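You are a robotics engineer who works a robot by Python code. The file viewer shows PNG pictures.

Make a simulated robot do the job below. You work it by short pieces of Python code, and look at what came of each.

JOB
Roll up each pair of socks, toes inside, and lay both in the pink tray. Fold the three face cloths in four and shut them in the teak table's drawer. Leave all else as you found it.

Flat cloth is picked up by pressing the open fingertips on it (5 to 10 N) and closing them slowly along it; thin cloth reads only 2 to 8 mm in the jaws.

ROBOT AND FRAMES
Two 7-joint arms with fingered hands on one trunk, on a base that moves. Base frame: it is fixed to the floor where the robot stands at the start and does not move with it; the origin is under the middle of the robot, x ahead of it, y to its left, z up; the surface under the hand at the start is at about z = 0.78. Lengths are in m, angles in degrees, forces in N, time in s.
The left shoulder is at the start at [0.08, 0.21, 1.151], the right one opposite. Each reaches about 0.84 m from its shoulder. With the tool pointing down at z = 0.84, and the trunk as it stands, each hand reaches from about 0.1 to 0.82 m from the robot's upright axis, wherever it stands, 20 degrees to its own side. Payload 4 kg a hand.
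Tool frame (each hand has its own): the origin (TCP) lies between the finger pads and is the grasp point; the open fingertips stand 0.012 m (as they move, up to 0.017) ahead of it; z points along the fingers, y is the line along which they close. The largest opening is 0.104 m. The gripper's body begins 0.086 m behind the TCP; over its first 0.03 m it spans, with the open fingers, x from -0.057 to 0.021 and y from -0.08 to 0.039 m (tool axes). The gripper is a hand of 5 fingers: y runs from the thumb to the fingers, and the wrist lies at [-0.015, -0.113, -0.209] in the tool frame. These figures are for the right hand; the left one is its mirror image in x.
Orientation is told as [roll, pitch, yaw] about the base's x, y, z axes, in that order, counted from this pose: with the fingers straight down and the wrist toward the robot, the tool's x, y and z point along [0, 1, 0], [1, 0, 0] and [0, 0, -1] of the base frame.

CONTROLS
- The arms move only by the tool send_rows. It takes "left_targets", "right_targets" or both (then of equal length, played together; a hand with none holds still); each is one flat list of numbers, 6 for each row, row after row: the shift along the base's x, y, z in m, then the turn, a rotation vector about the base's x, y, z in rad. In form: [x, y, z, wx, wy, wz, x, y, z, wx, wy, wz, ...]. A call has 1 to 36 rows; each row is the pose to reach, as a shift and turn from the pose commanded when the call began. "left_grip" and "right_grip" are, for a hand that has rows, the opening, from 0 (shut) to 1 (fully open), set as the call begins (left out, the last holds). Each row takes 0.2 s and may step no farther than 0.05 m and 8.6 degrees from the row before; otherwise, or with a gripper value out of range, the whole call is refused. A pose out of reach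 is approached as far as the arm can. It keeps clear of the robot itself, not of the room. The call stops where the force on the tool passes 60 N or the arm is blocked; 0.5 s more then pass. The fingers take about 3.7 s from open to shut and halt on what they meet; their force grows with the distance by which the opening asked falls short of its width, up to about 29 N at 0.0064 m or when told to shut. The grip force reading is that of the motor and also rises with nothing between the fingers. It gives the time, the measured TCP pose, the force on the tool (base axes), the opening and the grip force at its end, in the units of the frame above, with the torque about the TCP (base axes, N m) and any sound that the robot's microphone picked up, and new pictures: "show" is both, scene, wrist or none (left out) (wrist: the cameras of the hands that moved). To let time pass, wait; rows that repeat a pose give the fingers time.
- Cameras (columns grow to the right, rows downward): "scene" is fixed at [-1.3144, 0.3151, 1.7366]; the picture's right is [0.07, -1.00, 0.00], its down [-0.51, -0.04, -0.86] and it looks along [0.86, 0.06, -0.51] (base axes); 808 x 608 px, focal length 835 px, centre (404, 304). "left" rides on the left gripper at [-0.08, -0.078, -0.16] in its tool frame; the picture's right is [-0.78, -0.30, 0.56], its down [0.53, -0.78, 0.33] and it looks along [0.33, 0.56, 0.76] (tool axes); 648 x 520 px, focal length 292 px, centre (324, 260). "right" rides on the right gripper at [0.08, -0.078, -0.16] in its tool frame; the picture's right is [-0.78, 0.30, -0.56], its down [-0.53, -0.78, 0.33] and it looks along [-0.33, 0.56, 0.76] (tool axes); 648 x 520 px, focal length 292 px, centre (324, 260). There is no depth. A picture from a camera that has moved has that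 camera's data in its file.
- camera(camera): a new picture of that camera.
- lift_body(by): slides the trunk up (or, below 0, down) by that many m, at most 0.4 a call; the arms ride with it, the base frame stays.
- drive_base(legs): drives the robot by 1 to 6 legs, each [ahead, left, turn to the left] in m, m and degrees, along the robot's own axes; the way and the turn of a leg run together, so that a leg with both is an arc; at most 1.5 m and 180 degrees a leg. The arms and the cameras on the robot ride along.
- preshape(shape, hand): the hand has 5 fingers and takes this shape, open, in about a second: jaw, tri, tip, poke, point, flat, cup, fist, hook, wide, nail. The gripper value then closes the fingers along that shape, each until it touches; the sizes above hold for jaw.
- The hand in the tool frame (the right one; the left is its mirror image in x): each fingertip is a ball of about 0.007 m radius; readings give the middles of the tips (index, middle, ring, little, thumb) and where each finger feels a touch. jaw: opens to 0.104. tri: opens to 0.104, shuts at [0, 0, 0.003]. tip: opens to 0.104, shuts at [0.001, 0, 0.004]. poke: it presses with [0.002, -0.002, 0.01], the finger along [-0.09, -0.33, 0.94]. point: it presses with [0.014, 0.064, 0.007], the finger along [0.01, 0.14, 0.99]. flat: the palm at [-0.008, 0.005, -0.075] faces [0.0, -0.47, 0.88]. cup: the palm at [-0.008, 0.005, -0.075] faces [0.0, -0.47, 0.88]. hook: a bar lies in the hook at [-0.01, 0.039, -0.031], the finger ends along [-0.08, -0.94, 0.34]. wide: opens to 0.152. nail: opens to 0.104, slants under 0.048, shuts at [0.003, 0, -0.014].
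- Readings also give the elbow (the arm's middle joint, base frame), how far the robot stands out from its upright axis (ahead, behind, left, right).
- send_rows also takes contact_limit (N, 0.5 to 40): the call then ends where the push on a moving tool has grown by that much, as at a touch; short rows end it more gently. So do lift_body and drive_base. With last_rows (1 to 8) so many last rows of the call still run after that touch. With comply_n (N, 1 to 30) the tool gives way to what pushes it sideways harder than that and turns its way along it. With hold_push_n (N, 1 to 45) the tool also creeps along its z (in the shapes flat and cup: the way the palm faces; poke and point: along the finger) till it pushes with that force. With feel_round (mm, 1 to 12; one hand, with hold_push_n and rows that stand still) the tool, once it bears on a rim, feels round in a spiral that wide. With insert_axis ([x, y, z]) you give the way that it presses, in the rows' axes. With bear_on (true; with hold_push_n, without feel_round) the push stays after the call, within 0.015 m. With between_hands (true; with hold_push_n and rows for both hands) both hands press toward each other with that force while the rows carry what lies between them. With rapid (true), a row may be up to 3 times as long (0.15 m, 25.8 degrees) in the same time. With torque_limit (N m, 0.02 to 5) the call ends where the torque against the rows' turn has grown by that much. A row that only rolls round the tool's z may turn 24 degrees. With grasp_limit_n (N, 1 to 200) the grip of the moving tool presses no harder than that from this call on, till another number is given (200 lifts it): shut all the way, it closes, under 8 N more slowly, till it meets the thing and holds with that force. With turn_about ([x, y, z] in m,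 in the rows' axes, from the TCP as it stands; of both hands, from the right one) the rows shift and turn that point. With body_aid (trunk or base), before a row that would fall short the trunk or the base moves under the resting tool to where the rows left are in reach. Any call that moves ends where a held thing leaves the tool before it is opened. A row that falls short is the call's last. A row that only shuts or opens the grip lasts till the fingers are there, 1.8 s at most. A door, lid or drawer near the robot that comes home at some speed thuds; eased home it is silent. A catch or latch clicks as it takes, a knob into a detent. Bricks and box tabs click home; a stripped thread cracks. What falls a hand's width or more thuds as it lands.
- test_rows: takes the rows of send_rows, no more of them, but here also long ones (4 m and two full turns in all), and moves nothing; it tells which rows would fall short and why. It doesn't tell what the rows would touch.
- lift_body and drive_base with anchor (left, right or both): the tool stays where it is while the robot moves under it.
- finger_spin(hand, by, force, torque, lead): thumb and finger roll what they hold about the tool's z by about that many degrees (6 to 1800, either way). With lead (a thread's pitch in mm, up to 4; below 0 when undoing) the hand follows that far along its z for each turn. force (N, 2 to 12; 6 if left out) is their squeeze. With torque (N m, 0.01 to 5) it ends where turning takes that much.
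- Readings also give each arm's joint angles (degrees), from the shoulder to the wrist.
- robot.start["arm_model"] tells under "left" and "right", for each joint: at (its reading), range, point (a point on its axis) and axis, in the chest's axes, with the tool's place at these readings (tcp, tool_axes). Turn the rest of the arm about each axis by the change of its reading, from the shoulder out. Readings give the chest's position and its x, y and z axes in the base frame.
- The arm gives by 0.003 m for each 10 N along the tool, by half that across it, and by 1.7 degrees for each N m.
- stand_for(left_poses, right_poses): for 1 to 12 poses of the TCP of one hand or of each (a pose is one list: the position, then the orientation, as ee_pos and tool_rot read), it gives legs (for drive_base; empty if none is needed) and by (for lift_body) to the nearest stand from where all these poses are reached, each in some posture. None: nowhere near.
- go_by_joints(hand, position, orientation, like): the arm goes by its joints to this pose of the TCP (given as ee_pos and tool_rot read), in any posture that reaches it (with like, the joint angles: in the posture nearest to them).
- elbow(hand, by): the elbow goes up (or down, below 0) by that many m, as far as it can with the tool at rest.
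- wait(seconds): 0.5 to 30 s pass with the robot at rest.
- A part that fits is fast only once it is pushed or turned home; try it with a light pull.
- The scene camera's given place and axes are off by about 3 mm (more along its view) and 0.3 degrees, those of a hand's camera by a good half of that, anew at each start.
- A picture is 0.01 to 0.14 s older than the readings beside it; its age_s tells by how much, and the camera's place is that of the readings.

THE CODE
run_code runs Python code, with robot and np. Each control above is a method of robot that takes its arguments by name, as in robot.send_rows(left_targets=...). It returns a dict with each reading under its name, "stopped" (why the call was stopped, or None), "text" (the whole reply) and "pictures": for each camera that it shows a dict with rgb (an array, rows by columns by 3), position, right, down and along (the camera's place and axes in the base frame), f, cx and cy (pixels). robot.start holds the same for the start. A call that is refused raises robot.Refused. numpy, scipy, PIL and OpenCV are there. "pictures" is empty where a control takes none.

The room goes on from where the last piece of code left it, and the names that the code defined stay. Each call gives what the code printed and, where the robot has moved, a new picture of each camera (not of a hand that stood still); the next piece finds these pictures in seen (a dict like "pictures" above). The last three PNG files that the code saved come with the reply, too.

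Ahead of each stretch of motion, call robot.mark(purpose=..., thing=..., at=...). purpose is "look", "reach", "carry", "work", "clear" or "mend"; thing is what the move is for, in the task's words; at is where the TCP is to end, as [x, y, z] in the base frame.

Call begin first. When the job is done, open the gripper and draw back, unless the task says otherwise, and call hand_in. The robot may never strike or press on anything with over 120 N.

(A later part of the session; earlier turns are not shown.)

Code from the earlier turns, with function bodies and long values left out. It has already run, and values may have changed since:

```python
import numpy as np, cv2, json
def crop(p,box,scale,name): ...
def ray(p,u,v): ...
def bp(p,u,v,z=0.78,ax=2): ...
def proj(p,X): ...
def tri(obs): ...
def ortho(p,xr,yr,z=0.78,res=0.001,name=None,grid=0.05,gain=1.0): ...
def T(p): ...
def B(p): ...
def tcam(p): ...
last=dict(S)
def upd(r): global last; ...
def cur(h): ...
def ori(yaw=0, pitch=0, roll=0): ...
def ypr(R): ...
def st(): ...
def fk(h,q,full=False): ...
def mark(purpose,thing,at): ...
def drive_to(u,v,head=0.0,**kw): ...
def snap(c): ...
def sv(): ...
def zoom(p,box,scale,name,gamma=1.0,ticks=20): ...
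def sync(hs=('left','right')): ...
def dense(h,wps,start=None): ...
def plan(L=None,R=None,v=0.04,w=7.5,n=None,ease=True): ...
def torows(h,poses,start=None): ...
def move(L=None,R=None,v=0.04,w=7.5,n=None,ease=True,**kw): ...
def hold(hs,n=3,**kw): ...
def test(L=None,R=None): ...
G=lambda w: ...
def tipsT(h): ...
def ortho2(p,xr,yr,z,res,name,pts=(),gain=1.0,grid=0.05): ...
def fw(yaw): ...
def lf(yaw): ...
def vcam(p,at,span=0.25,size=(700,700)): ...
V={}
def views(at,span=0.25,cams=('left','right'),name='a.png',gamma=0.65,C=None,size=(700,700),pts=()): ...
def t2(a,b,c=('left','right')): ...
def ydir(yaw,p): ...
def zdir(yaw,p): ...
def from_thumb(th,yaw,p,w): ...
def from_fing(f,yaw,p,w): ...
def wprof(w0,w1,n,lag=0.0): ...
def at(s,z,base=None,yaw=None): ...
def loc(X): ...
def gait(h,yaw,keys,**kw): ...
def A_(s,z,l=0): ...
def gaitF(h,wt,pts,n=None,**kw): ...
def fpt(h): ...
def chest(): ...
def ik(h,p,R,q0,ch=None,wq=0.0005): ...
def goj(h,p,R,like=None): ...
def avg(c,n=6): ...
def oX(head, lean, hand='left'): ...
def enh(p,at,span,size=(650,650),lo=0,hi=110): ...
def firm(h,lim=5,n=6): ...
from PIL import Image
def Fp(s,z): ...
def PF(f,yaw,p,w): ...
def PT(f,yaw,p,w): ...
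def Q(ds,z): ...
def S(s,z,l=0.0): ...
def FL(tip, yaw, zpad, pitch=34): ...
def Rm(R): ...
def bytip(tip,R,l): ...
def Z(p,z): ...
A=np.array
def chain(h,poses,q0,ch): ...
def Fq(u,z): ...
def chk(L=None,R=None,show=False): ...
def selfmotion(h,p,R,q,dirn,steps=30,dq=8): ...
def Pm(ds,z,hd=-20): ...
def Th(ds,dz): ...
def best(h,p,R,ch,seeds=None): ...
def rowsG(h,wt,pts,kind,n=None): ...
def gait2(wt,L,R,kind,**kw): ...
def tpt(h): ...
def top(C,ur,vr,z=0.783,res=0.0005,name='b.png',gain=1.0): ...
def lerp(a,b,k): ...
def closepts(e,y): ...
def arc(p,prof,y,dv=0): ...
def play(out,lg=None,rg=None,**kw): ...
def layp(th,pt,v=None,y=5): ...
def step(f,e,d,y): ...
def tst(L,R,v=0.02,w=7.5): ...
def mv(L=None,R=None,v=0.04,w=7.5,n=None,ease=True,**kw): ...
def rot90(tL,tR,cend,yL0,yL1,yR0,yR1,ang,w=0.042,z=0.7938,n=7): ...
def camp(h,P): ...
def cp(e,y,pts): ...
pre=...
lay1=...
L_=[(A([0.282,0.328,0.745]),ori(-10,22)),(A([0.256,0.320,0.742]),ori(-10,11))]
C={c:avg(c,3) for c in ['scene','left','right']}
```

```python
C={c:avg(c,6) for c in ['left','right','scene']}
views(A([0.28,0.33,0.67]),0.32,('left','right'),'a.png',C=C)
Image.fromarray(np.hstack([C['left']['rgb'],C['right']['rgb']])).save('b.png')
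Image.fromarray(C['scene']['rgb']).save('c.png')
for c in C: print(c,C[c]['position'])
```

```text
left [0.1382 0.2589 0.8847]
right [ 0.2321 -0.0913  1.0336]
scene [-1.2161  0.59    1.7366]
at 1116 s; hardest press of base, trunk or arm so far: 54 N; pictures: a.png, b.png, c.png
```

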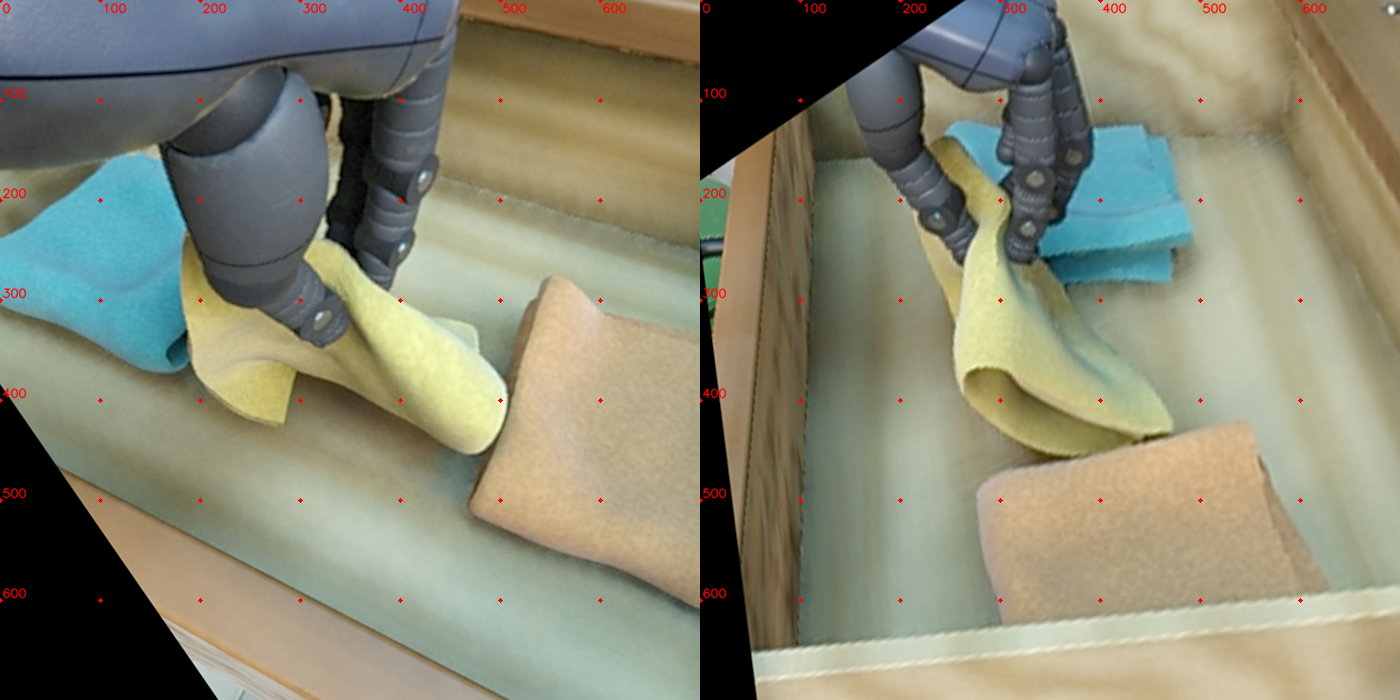

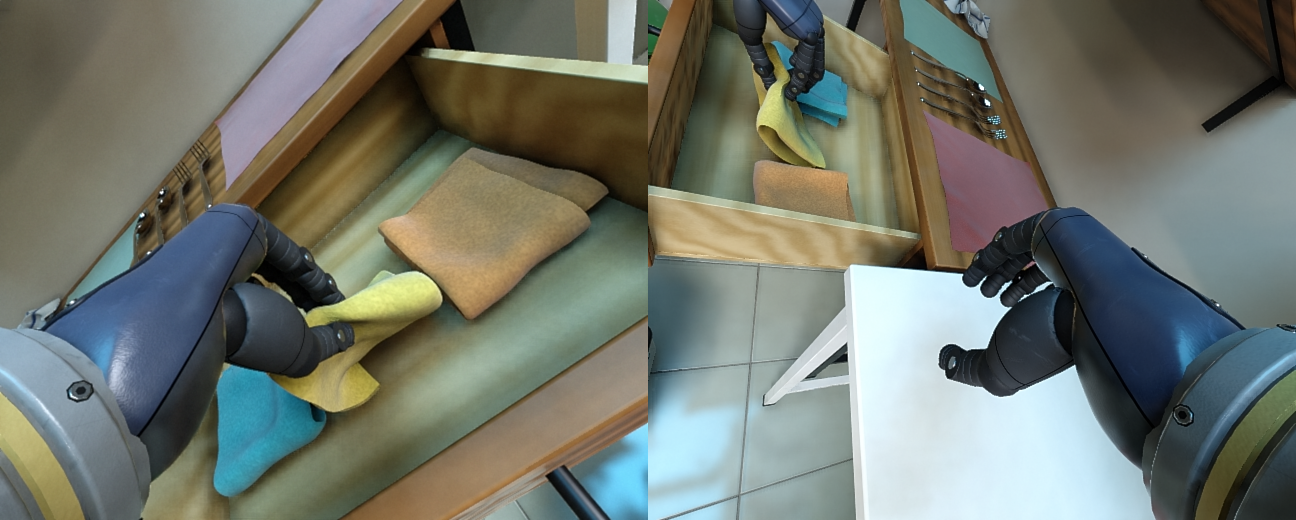

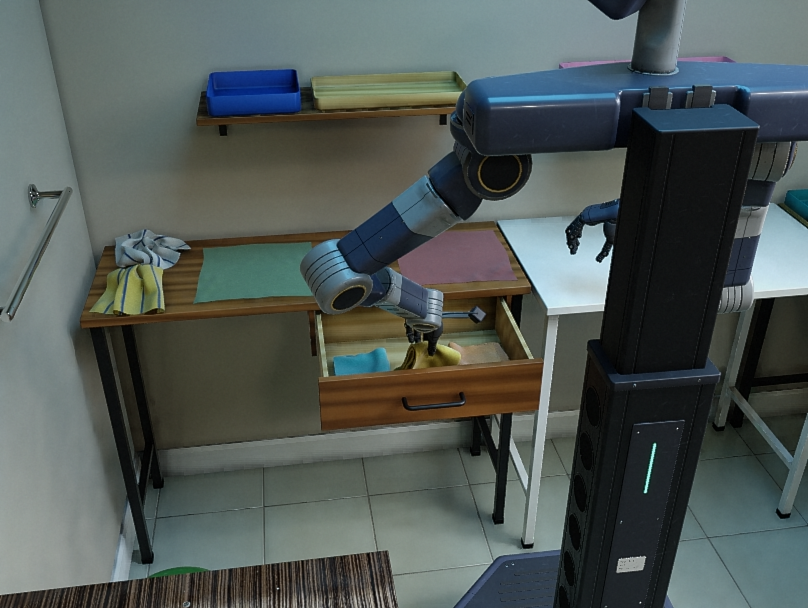

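```python
p=A([0.258,0.330,0.795])
mark('mend','yellow face cloth',p)
mv(L=[(p,ori(-8,8))],v=0.02)
st()
C={c:avg(c,6) for c in ['left','right','scene']}
views(A([0.26,0.33,0.72]),0.28,('left','right'),'a.png',C=C)
views(A([0.26,0.33,0.72]),0.35,('scene',),'b.png',C=C)
```

```text
t 1117.7 stopped None base [-0.1383  0.075 ] 12.1 chest z 1.2814
left [0.2581 0.3298 0.7949] [-8.1  8.1  0.1] F [ 0.4 -2.4 -1.6] w 0.0 gf 11.5 jaw q [-88.8, -56.8, 40.2, 101.2, -13.9, -29.2, 74.0] elb [-0.072  0.548  1.13 ]
right [ 0.3534 -0.0401  0.8902] [60.2 10.  -0.1] F [-1.3  2.8  0. ] w 0.0407 gf 0.1 jaw q [22.3, 17.0, -19.4, 87.2, 47.1, -80.2, -61.7] elb [ 0.003 -0.164  0.989]
at 1119 s; hardest press of base, trunk or arm so far: 54 N; pictures: scene, left, a.png, b.png
```

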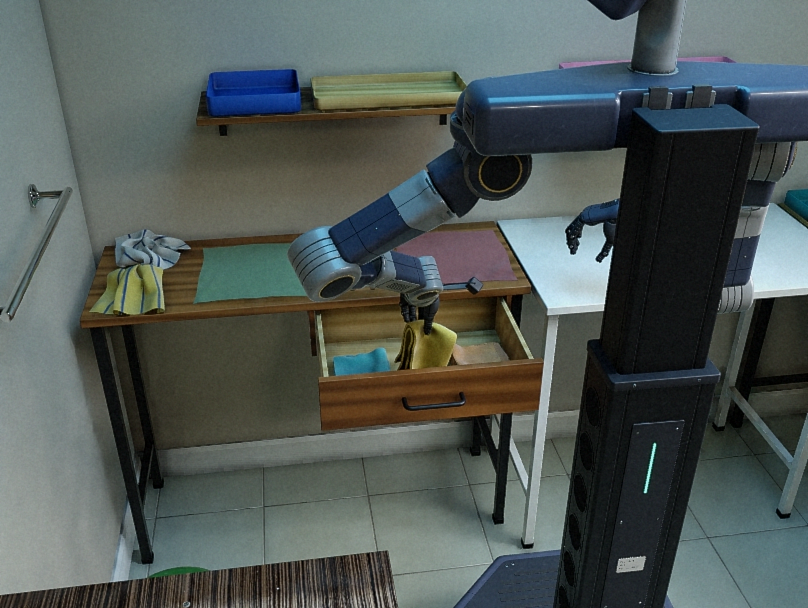

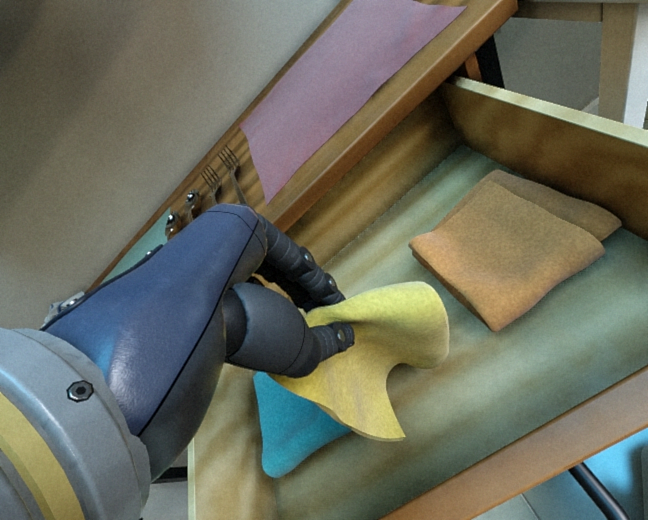

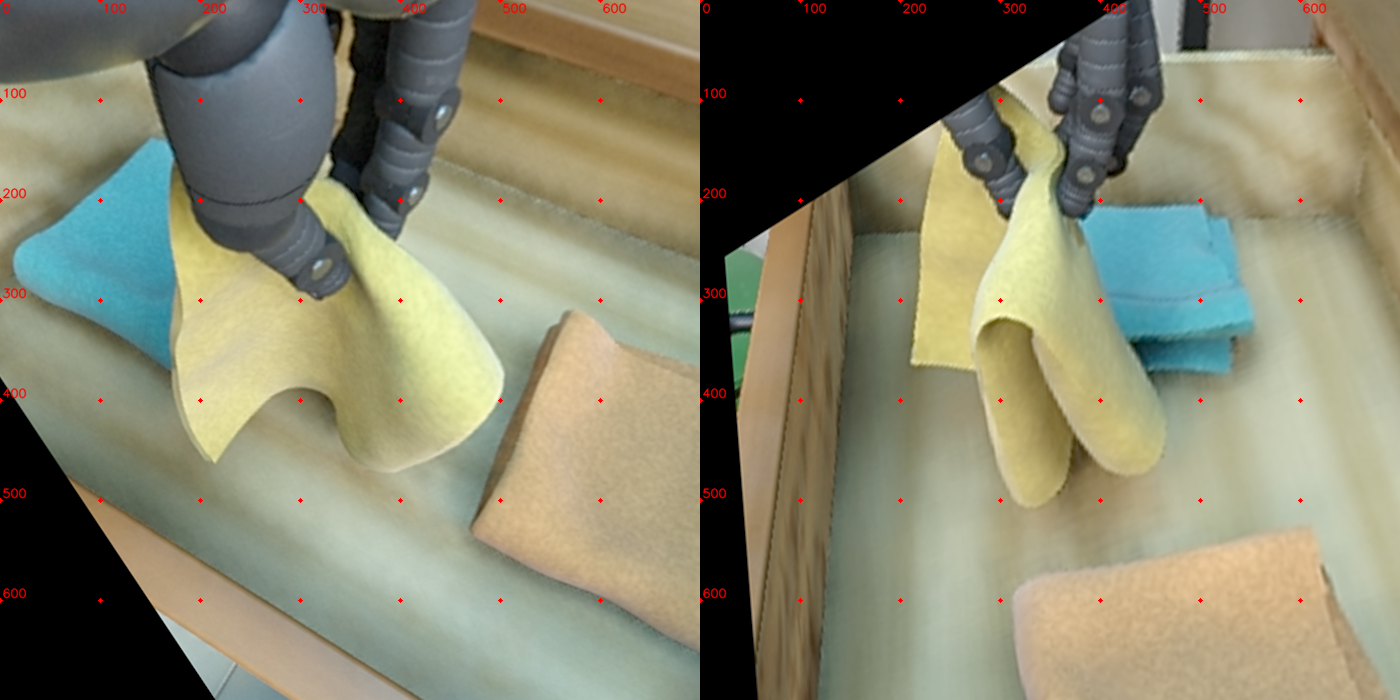

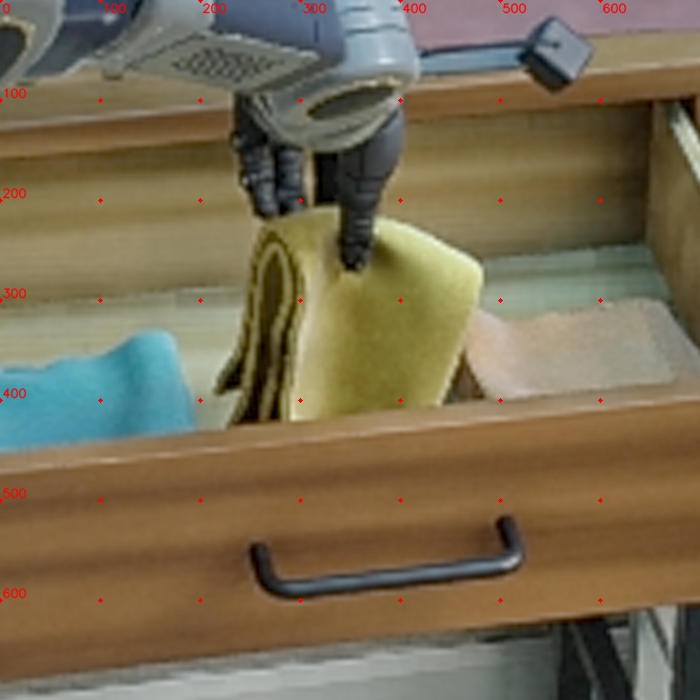

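```python
print(t2((213,461),(212,365)))
print(t2((385,470),(335,503)))
print(t2((500,385),(305,318)))
Vs=V['scene']
print([bp(V['left'],300,388,z) for z in (0.66,0.67,0.68)])
```

```text
[0.2015 0.3603 0.6917] err 0.0013
[0.2015 0.3603 0.6917]
[0.248  0.3029 0.6598] err 0.0045
[0.248  0.3029 0.6598]
[0.2415 0.2697 0.7796] err 0.0008
[0.2415 0.2697 0.7796]
[array([0.2587, 0.3578, 0.66  ]), array([0.2548, 0.3545, 0.67  ]), array([0.251 , 0.3512, 0.68  ])]
at 1119 s; hardest press of base, trunk or arm so far: 54 N; pictures: none, as the robot has not moved
```

```python
for z in (0.655,0.66,0.665,0.67):
    print(z,bp(V['right'],435,472,z),bp(V['right'],335,505,z))
VD=0.334
back=[(A([0.222,VD,0.797]),ori(-8,6))]
fw1=[(A([0.245,VD,0.783]),ori(-8,8)),(A([0.272,VD,0.770]),ori(-8,10)),(A([0.305,VD,0.748]),ori(-8,12)),(A([0.332,VD,0.718]),ori(-8,13))]
fw2=[(A([0.348,VD,0.690]),ori(-8,13)),(A([0.352,VD,0.669]),ori(-8,13))]
tst(back+fw1+fw2,None,0.02)
tst(back+fw1+fw2+[(A([0.372,VD,0.673]),ori(-8,17)),(A([0.33,VD,0.76]),ori(-8,17))],None,0.02)
```

```text
0.655 [0.2964 0.3273 0.655 ] [0.2524 0.3096 0.655 ]
0.66 [0.2955 0.3217 0.66  ] [0.2521 0.3043 0.66  ]
0.665 [0.2947 0.3162 0.665 ] [0.2519 0.299  0.665 ]
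0.67 [0.2938 0.3107 0.67  ] [0.2516 0.2937 0.67  ]
15 every row is in reach
22 every row is in reach
at 1119 s; hardest press of base, trunk or arm so far: 54 N; pictures: scene
```

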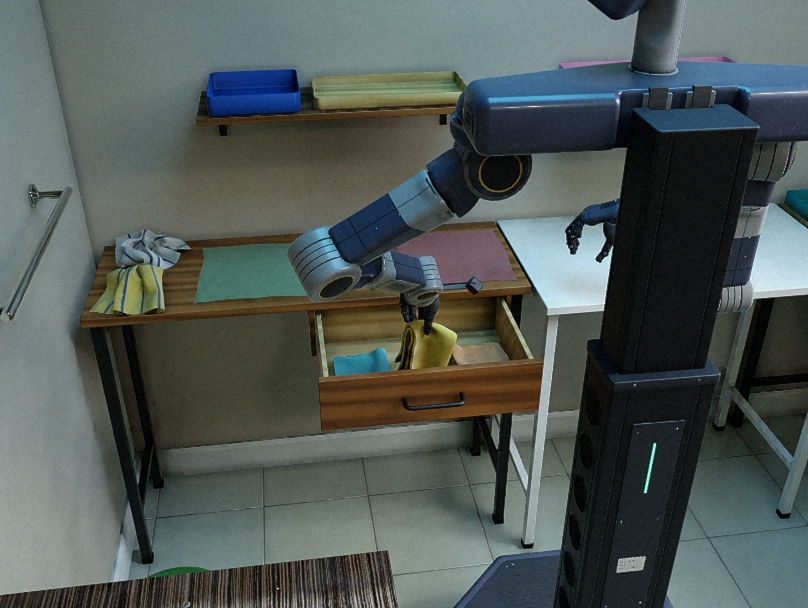

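```python
fw1=[(A([0.222,VD,0.788]),ori(-9,4)),(A([0.220,VD,0.774]),ori(-9,3)),(A([0.242,VD,0.763]),ori(-9,3)),(A([0.275,VD,0.756]),ori(-9,4)),(A([0.305,VD,0.741]),ori(-9,5))]
mark('carry','yellow face cloth',[0.35,VD,0.669])
mv(L=fw1,v=0.012)
st()
C={c:avg(c,6) for c in ['left','right','scene']}
views(A([0.27,0.33,0.69]),0.28,('left','right'),'a.png',C=C)
views(A([0.27,0.33,0.70]),0.35,('scene',),'b.png',C=C)
```

```text
t 1122.3 stopped None base [-0.1383  0.075 ] 12.1 chest z 1.2812
left [0.3049 0.3339 0.7412] [-8.9  4.8 -0.1] F [ 0.4 -1.2 -0.2] w 0.0 gf 12.2 jaw q [-97.0, -47.1, 51.4, 83.9, 2.7, -23.5, 54.3] elb [-0.041  0.517  1.086]
right [ 0.3533 -0.0402  0.8903] [60.2 10.  -0.2] F [-0.7  2.9  0.6] w 0.0407 gf 0.0 jaw q [22.3, 17.0, -19.4, 87.3, 47.1, -80.2, -61.7] elb [ 0.003 -0.164  0.989]
at 1122 s; hardest press of base, trunk or arm so far: 54 N; pictures: scene, left, a.png, b.png
```

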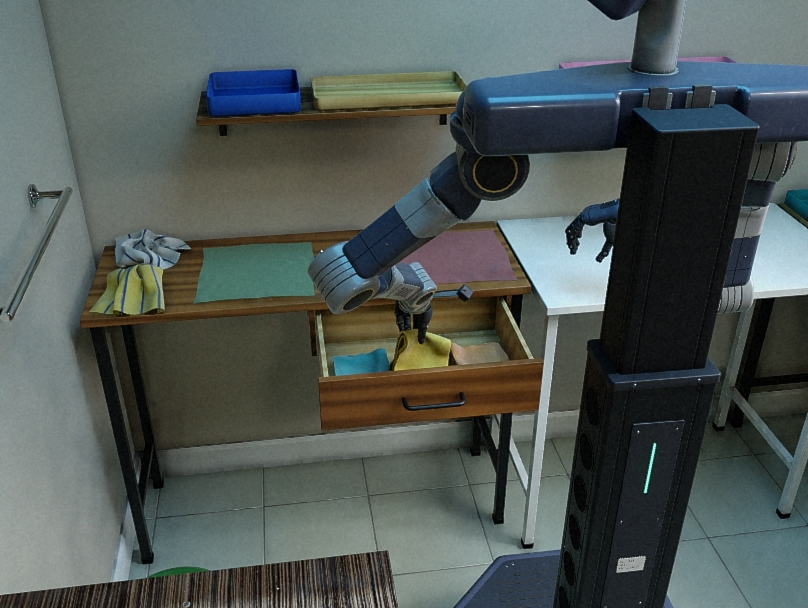

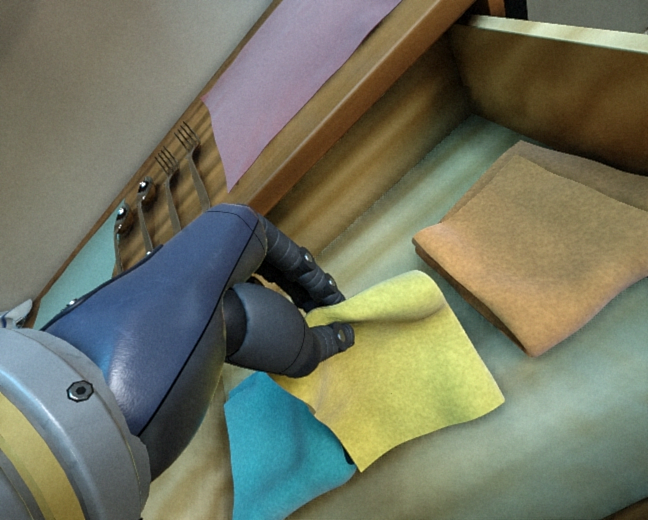

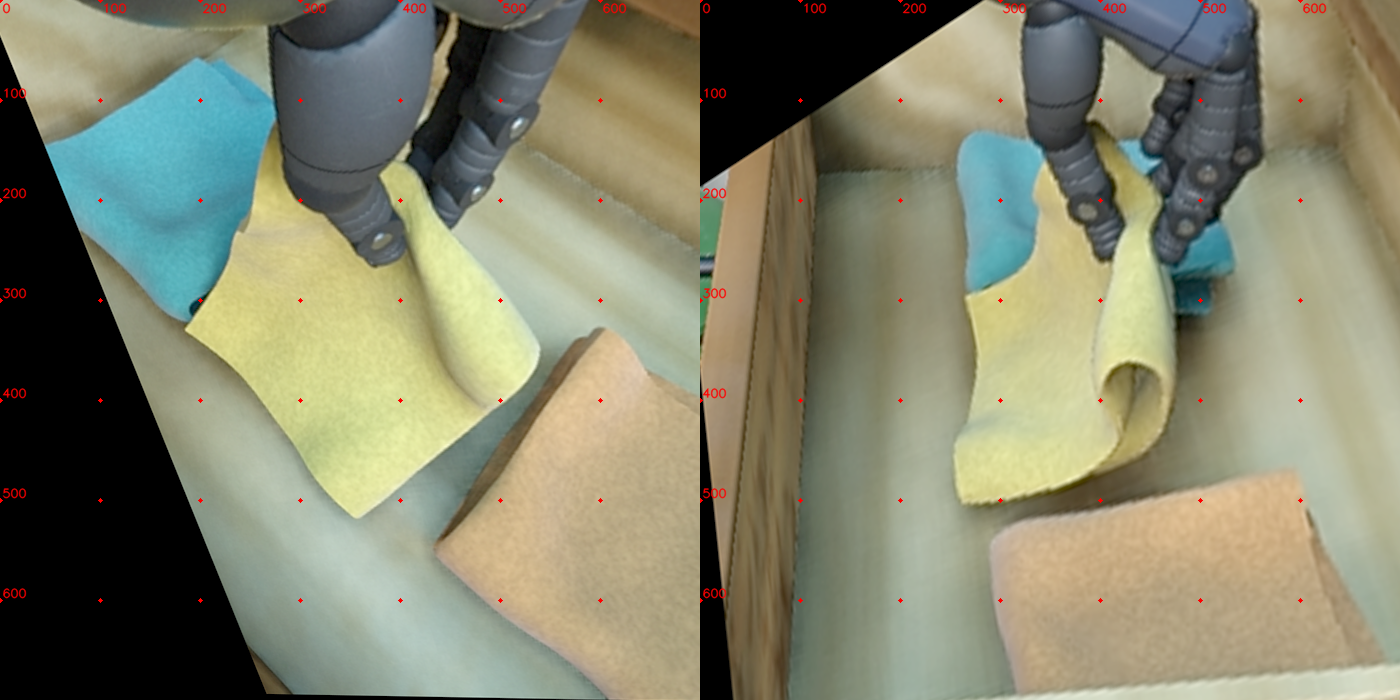

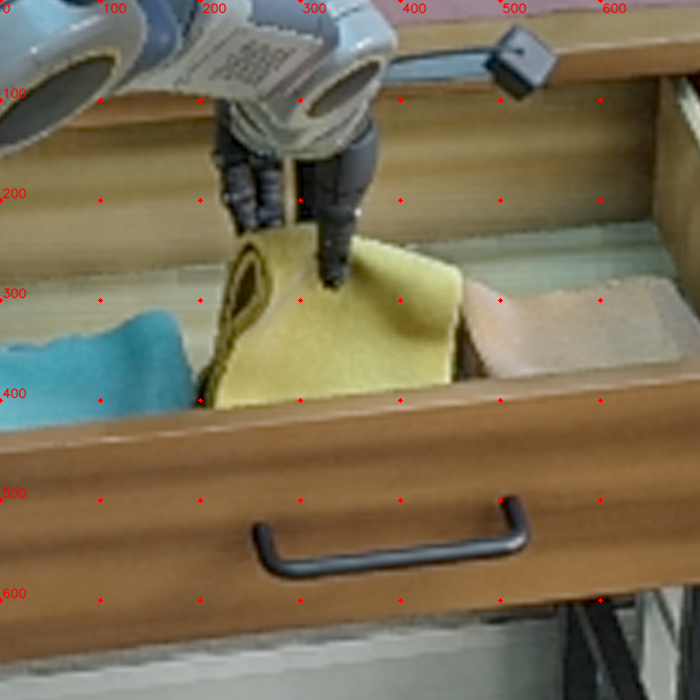

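```python
t2((186,328),(266,296));t2((357,517),(260,502));t2((540,352),(435,363))
fw2=[(A([0.330,VD,0.716]),ori(-7,7)),(A([0.346,VD,0.690]),ori(-6,9)),(A([0.350,VD,0.669]),ori(-6,10))]
tst(fw2,None,0.012)
```

```text
[0.2368 0.3994 0.6668] err 0.0017
[0.2295 0.2876 0.6501] err 0.0013
[0.2961 0.2723 0.7302] err 0.0017
10 every row is in reach
at 1122 s; hardest press of base, trunk or arm so far: 54 N; pictures: scene
```

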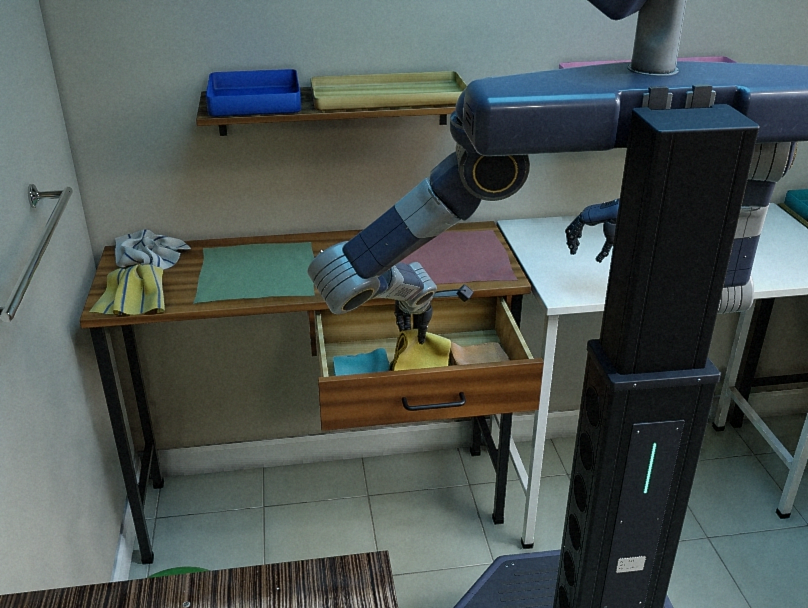

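```python
VD=0.331
fw2=[(A([0.328,VD,0.717]),ori(-7,7)),(A([0.343,VD,0.692]),ori(-6,9)),(A([0.347,VD,0.670]),ori(-6,10))]
mv(L=fw2,v=0.012)
st()
C={c:avg(c,6) for c in ['left','right','scene']}
views(A([0.31,0.33,0.66]),0.28,('left','right'),'a.png',C=C)
views(A([0.31,0.33,0.70]),0.35,('scene',),'b.png',C=C)
print(tpt('left'),last['left_fingertips'])
```

```text
t 1124.6 stopped None base [-0.1383  0.075 ] 12.1 chest z 1.2813
left [0.3474 0.3295 0.6711] [-6.2 10.  -0.2] F [ 0.8 -2.3  2.3] w 0.0 gf 12.1 jaw q [-102.9, -29.1, 68.3, 60.0, -11.7, -9.9, 52.1] elb [-0.038  0.441  1.023]
right [ 0.3532 -0.0407  0.8902] [60.2 10.  -0.1] F [-0.6  2.9  0.5] w 0.0407 gf 0.0 jaw q [22.3, 17.0, -19.4, 87.3, 47.1, -80.2, -61.7] elb [ 0.003 -0.164  0.989]
[0.3402 0.3317 0.6657] [[-0.0047, 0.0074, 0.0055], [0.0098, 0.0066, 0.0051], [0.0283, -0.0001, -0.0004], [0.0424, 0.002, -0.0117], [-0.0012, -0.0144, 0.0038]]
at 1127 s; hardest press of base, trunk or arm so far: 54 N; pictures: scene, left, a.png, b.png
```

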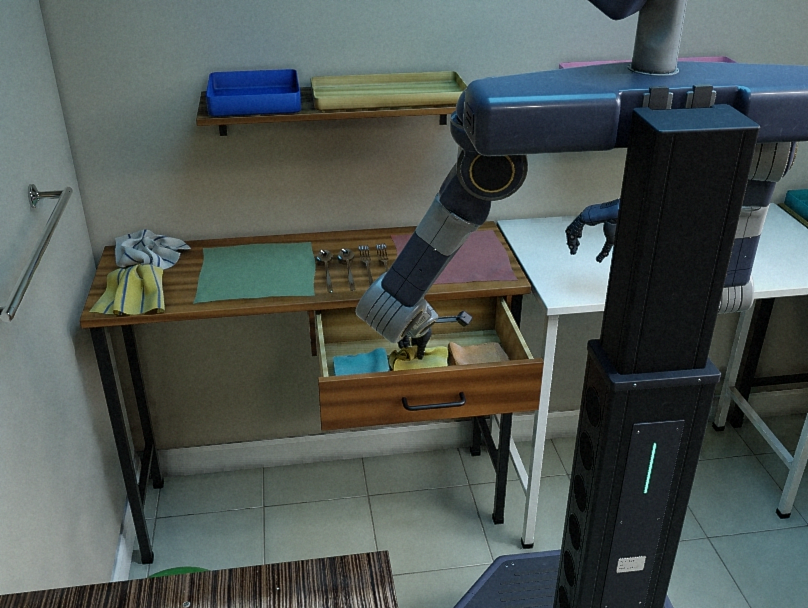

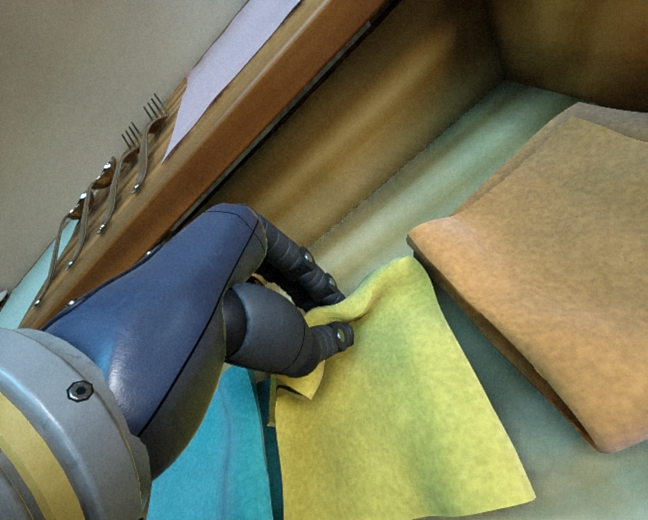

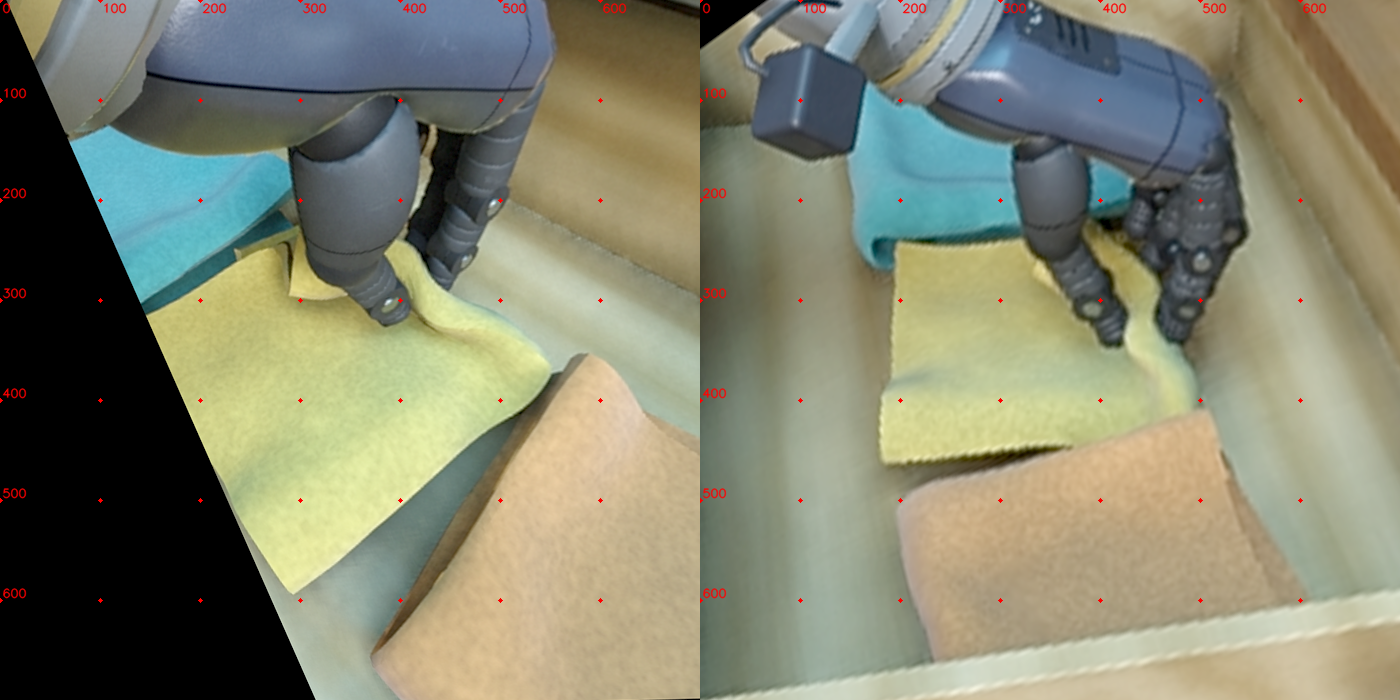

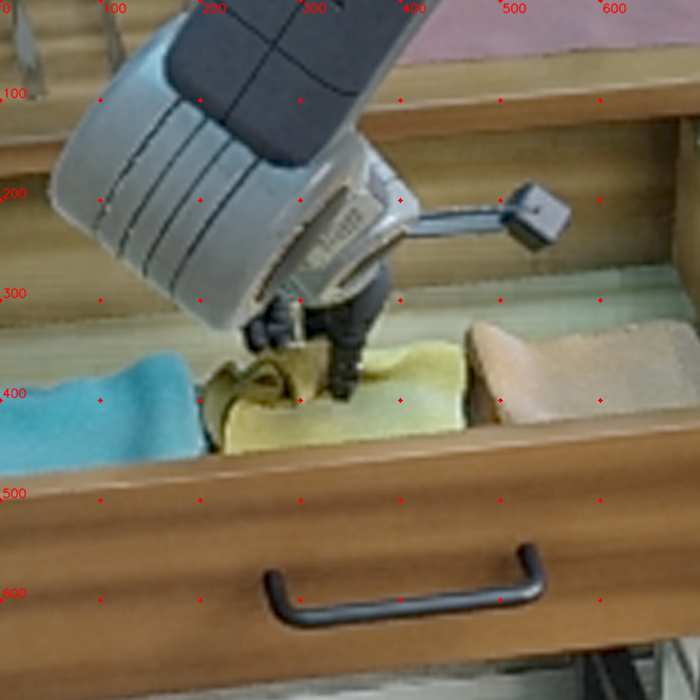

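```python
th=tpt('left');th[0]=0.338;th[1]=0.331
y=-6
ok=tst([PT(Z(th,0.664),y,11,0.015),PT(Z(th,0.6635),y,13,0.03),PT(Z(th,0.6635),y,15,0.042)],None,0.004)
if ok:
    mark('clear','yellow face cloth',PT(Z(th,0.6635),y,15,0.042)[0])
    gait('left',y,[(0.042,[(Z(th,0.664),11),(Z(th,0.6635),13),(Z(th,0.6635),15)])],grasp_limit_n=200)
st()
C={c:avg(c,6) for c in ['left','right','scene']}
views(A([0.33,0.34,0.66]),0.25,('left','right'),'a.png',C=C)
views(A([0.31,0.33,0.68]),0.3,('scene',),'b.png',C=C)
print(tpt('left'),last['left_fingertips'])
```

```text
7 every row is in reach
t 1128.9 stopped None base [-0.1383  0.075 ] 12.1 chest z 1.2812
left [0.3641 0.3269 0.6744] [-6.1 14.7 -0. ] F [-2.2 -1.4  1.8] w 0.0435 gf 0.0 jaw q [-102.3, -23.3, 76.6, 56.9, -18.5, -4.4, 49.1] elb [-0.047  0.413  1.008]
right [ 0.3535 -0.0404  0.8901] [60.2 10.  -0.1] F [-1.   2.8  0.6] w 0.0407 gf 0.0 jaw q [22.3, 17.0, -19.4, 87.2, 47.1, -80.2, -61.7] elb [ 0.004 -0.165  0.989]
[0.3373 0.3311 0.6633] [[-0.0058, 0.0281, 0.0038], [0.0115, 0.028, 0.004], [0.0274, 0.0291, 0.0005], [0.0423, 0.0303, -0.0126], [0.0001, -0.031, 0.003]]
at 1129 s; hardest press of base, trunk or arm so far: 54 N; pictures: scene, left, a.png, b.png
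```

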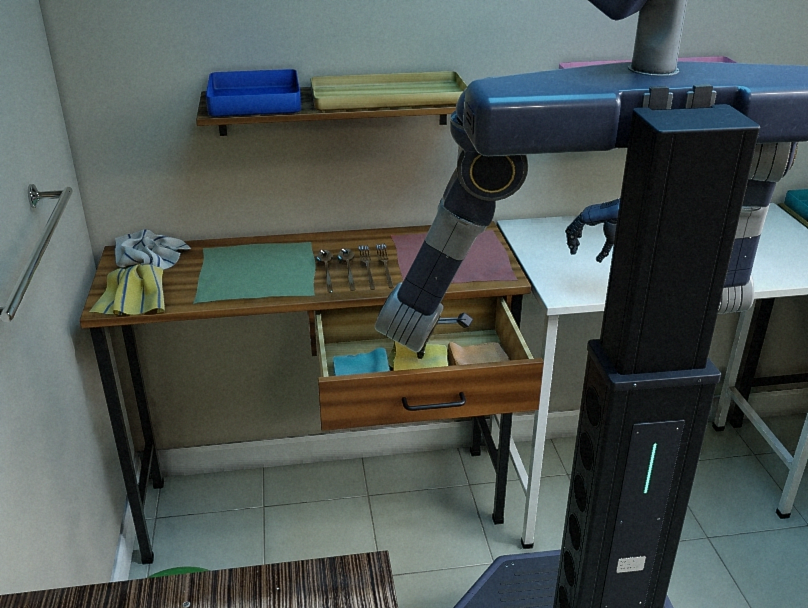

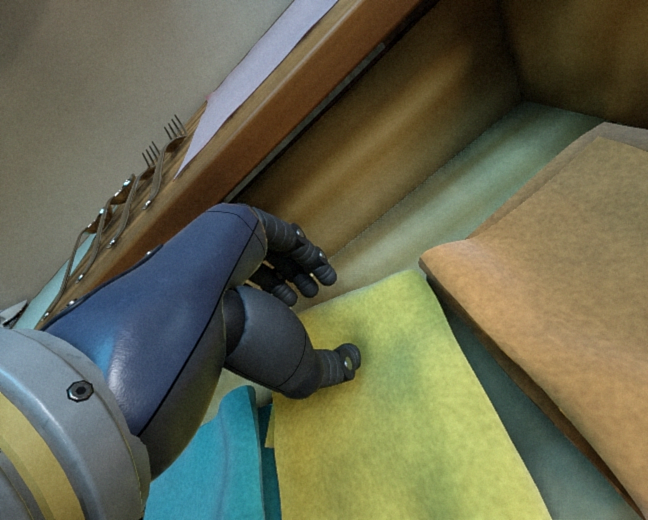

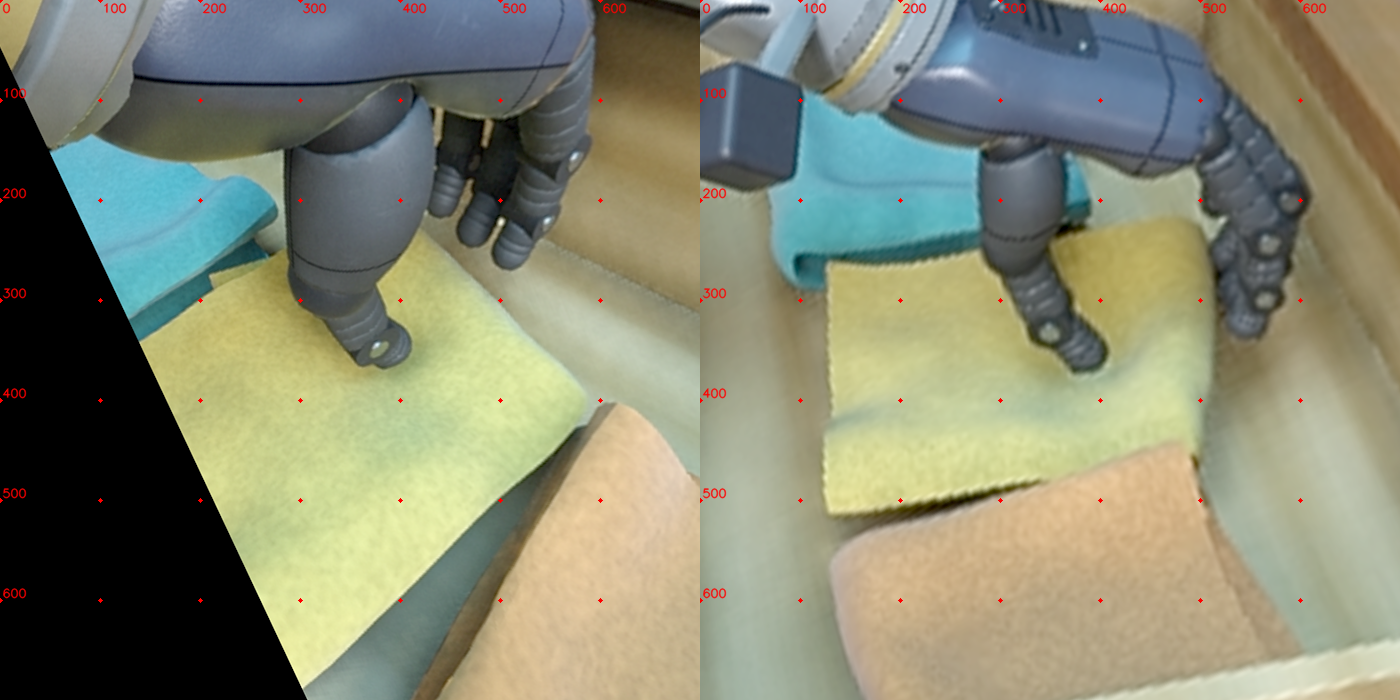

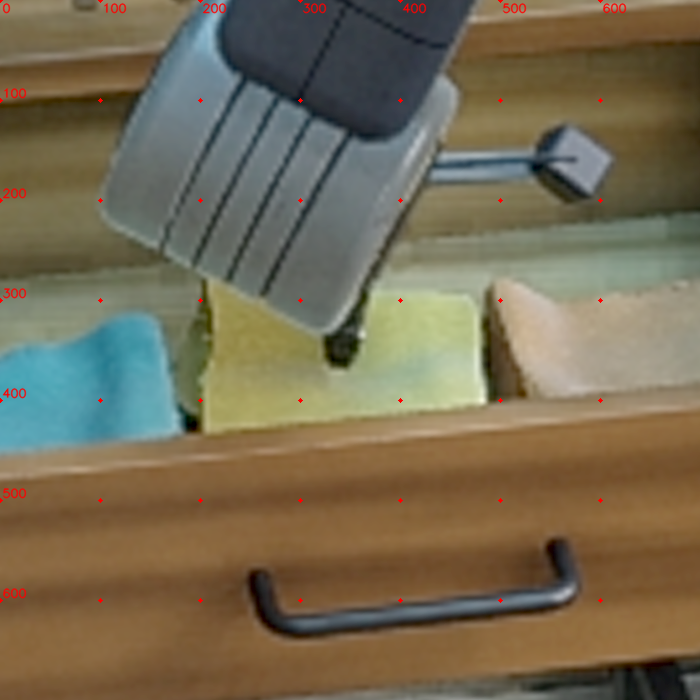

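```python
path=[(A([0.355,0.328,0.695]),ori(-6,15)),(A([0.325,0.335,0.745]),ori(-4,15)),(A([0.29,0.345,0.80]),ori(0,15))]
mark('clear','yellow face cloth',path[-1][0])
mv(L=path,v=0.025)
st()
C={c:avg(c,8) for c in ['left','right','scene']}
views(A([0.305,0.34,0.655]),0.25,('left','right'),'a.png',C=C)
views(A([0.31,0.33,0.66]),0.3,('scene',),'b.png',C=C)
top({c:C[c] for c in ['left','right']},(0.2,0.42),(0.10,0.56),z=0.655,res=0.0006,name='c.png')
```

```text
t 1131.4 stopped None base [-0.1383  0.075 ] 12.1 chest z 1.2824
left [0.2897 0.3448 0.7994] [-0.3 15.1  0.3] F [ 0.4 -1.3 -0.1] w 0.0418 gf 0.1 jaw q [-69.5, -40.0, 44.5, 97.6, -14.4, -25.6, 53.7] elb [-0.138  0.475  1.062]
right [ 0.3535 -0.0403  0.8901] [60.2 10.  -0.1] F [-1.   2.9  0.8] w 0.0407 gf 0.1 jaw q [22.3, 17.0, -19.4, 87.0, 47.1, -80.1, -61.8] elb [ 0.003 -0.164  0.99 ]
at 1131 s; hardest press of base, trunk or arm so far: 54 N; pictures: scene, left, a.png, b.png, c.png
```

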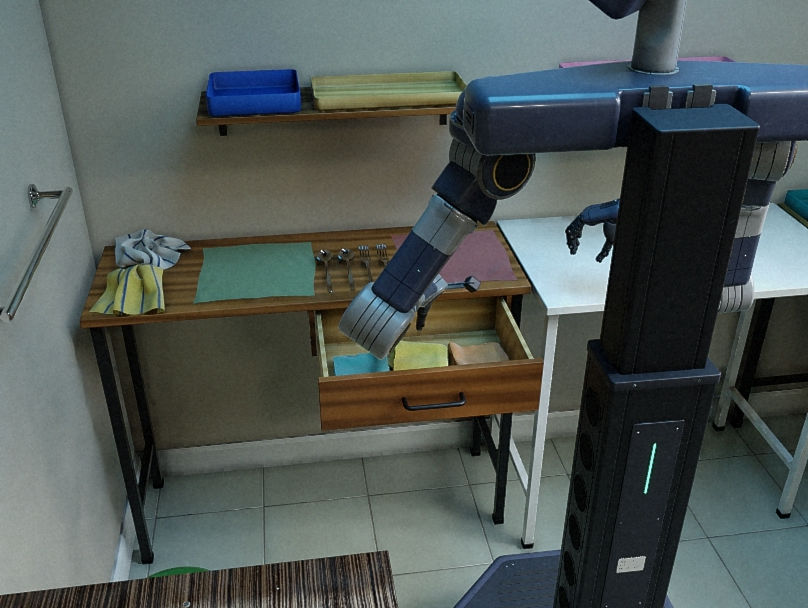

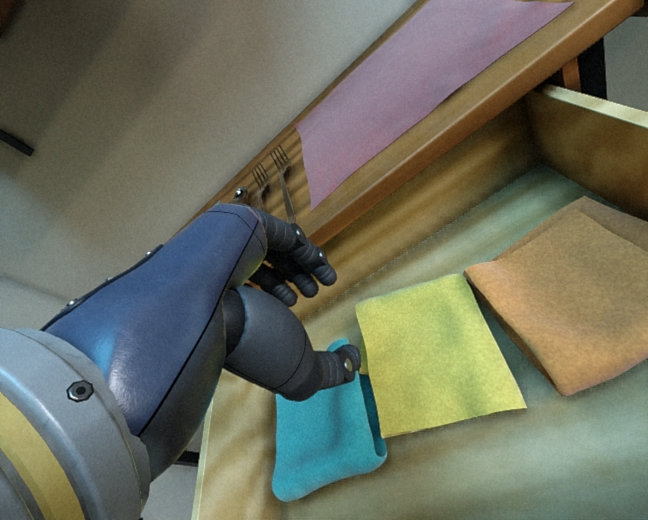

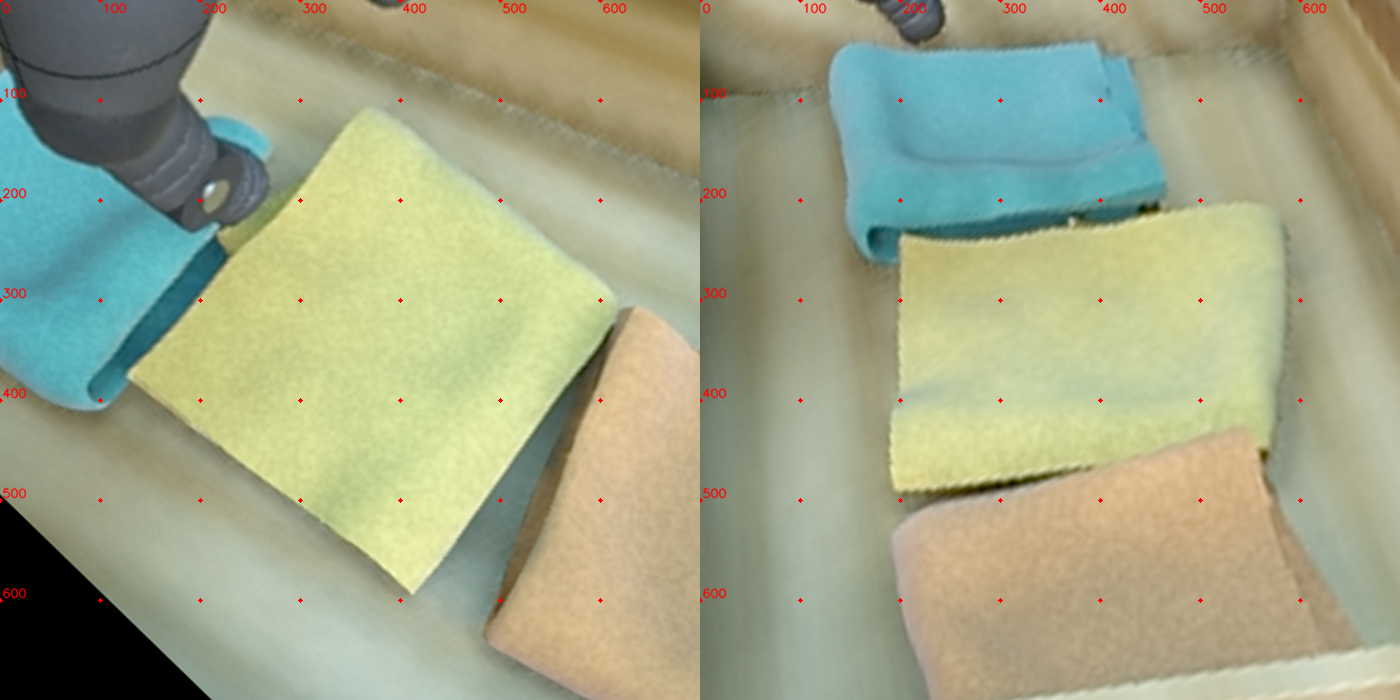

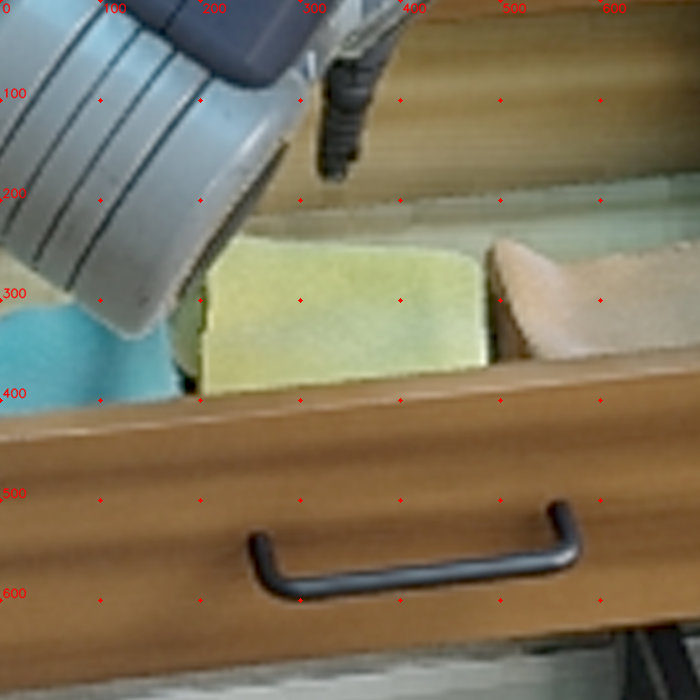

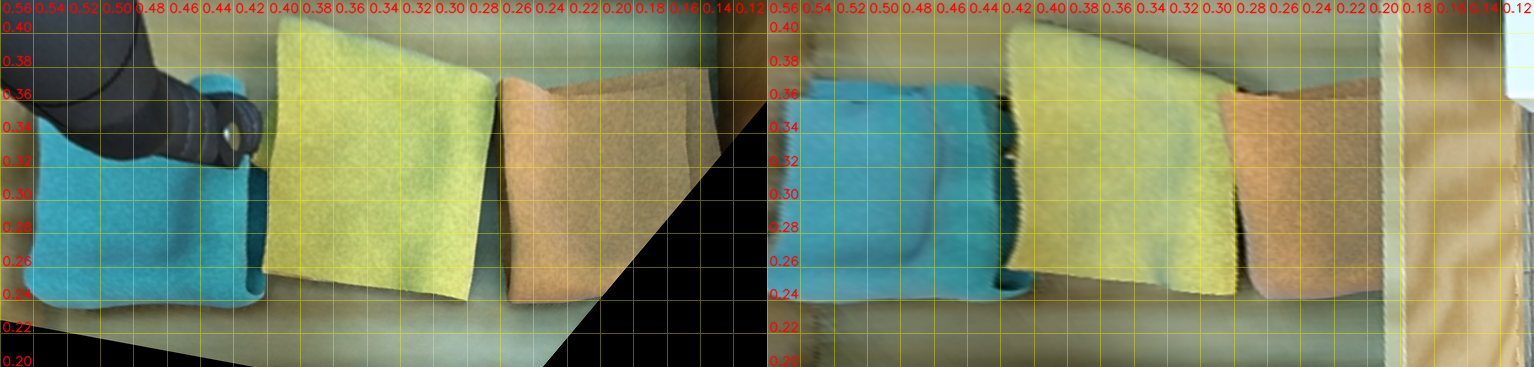

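```python
t2((128,375),(201,235));t2((412,594),(197,489));t2((370,108),(555,205));t2((217,230),(375,218))
C={c:avg(c,16) for c in ['left','right','scene']}
views(A([0.32,0.405,0.66]),0.12,('left','right'),'a.png',C=C,gamma=0.55)
views(A([0.34,0.405,0.66]),0.14,('scene',),'b.png',C=C,gamma=0.55)
```

```text
[0.2559 0.3971 0.6684] err 0.0026
[0.2425 0.2808 0.6534] err 0.0022
[0.3886 0.3793 0.6801] err 0.0005
[0.3252 0.41   0.6586] err 0.0020
at 1131 s; hardest press of base, trunk or arm so far: 54 N; pictures: a.png, b.png
```

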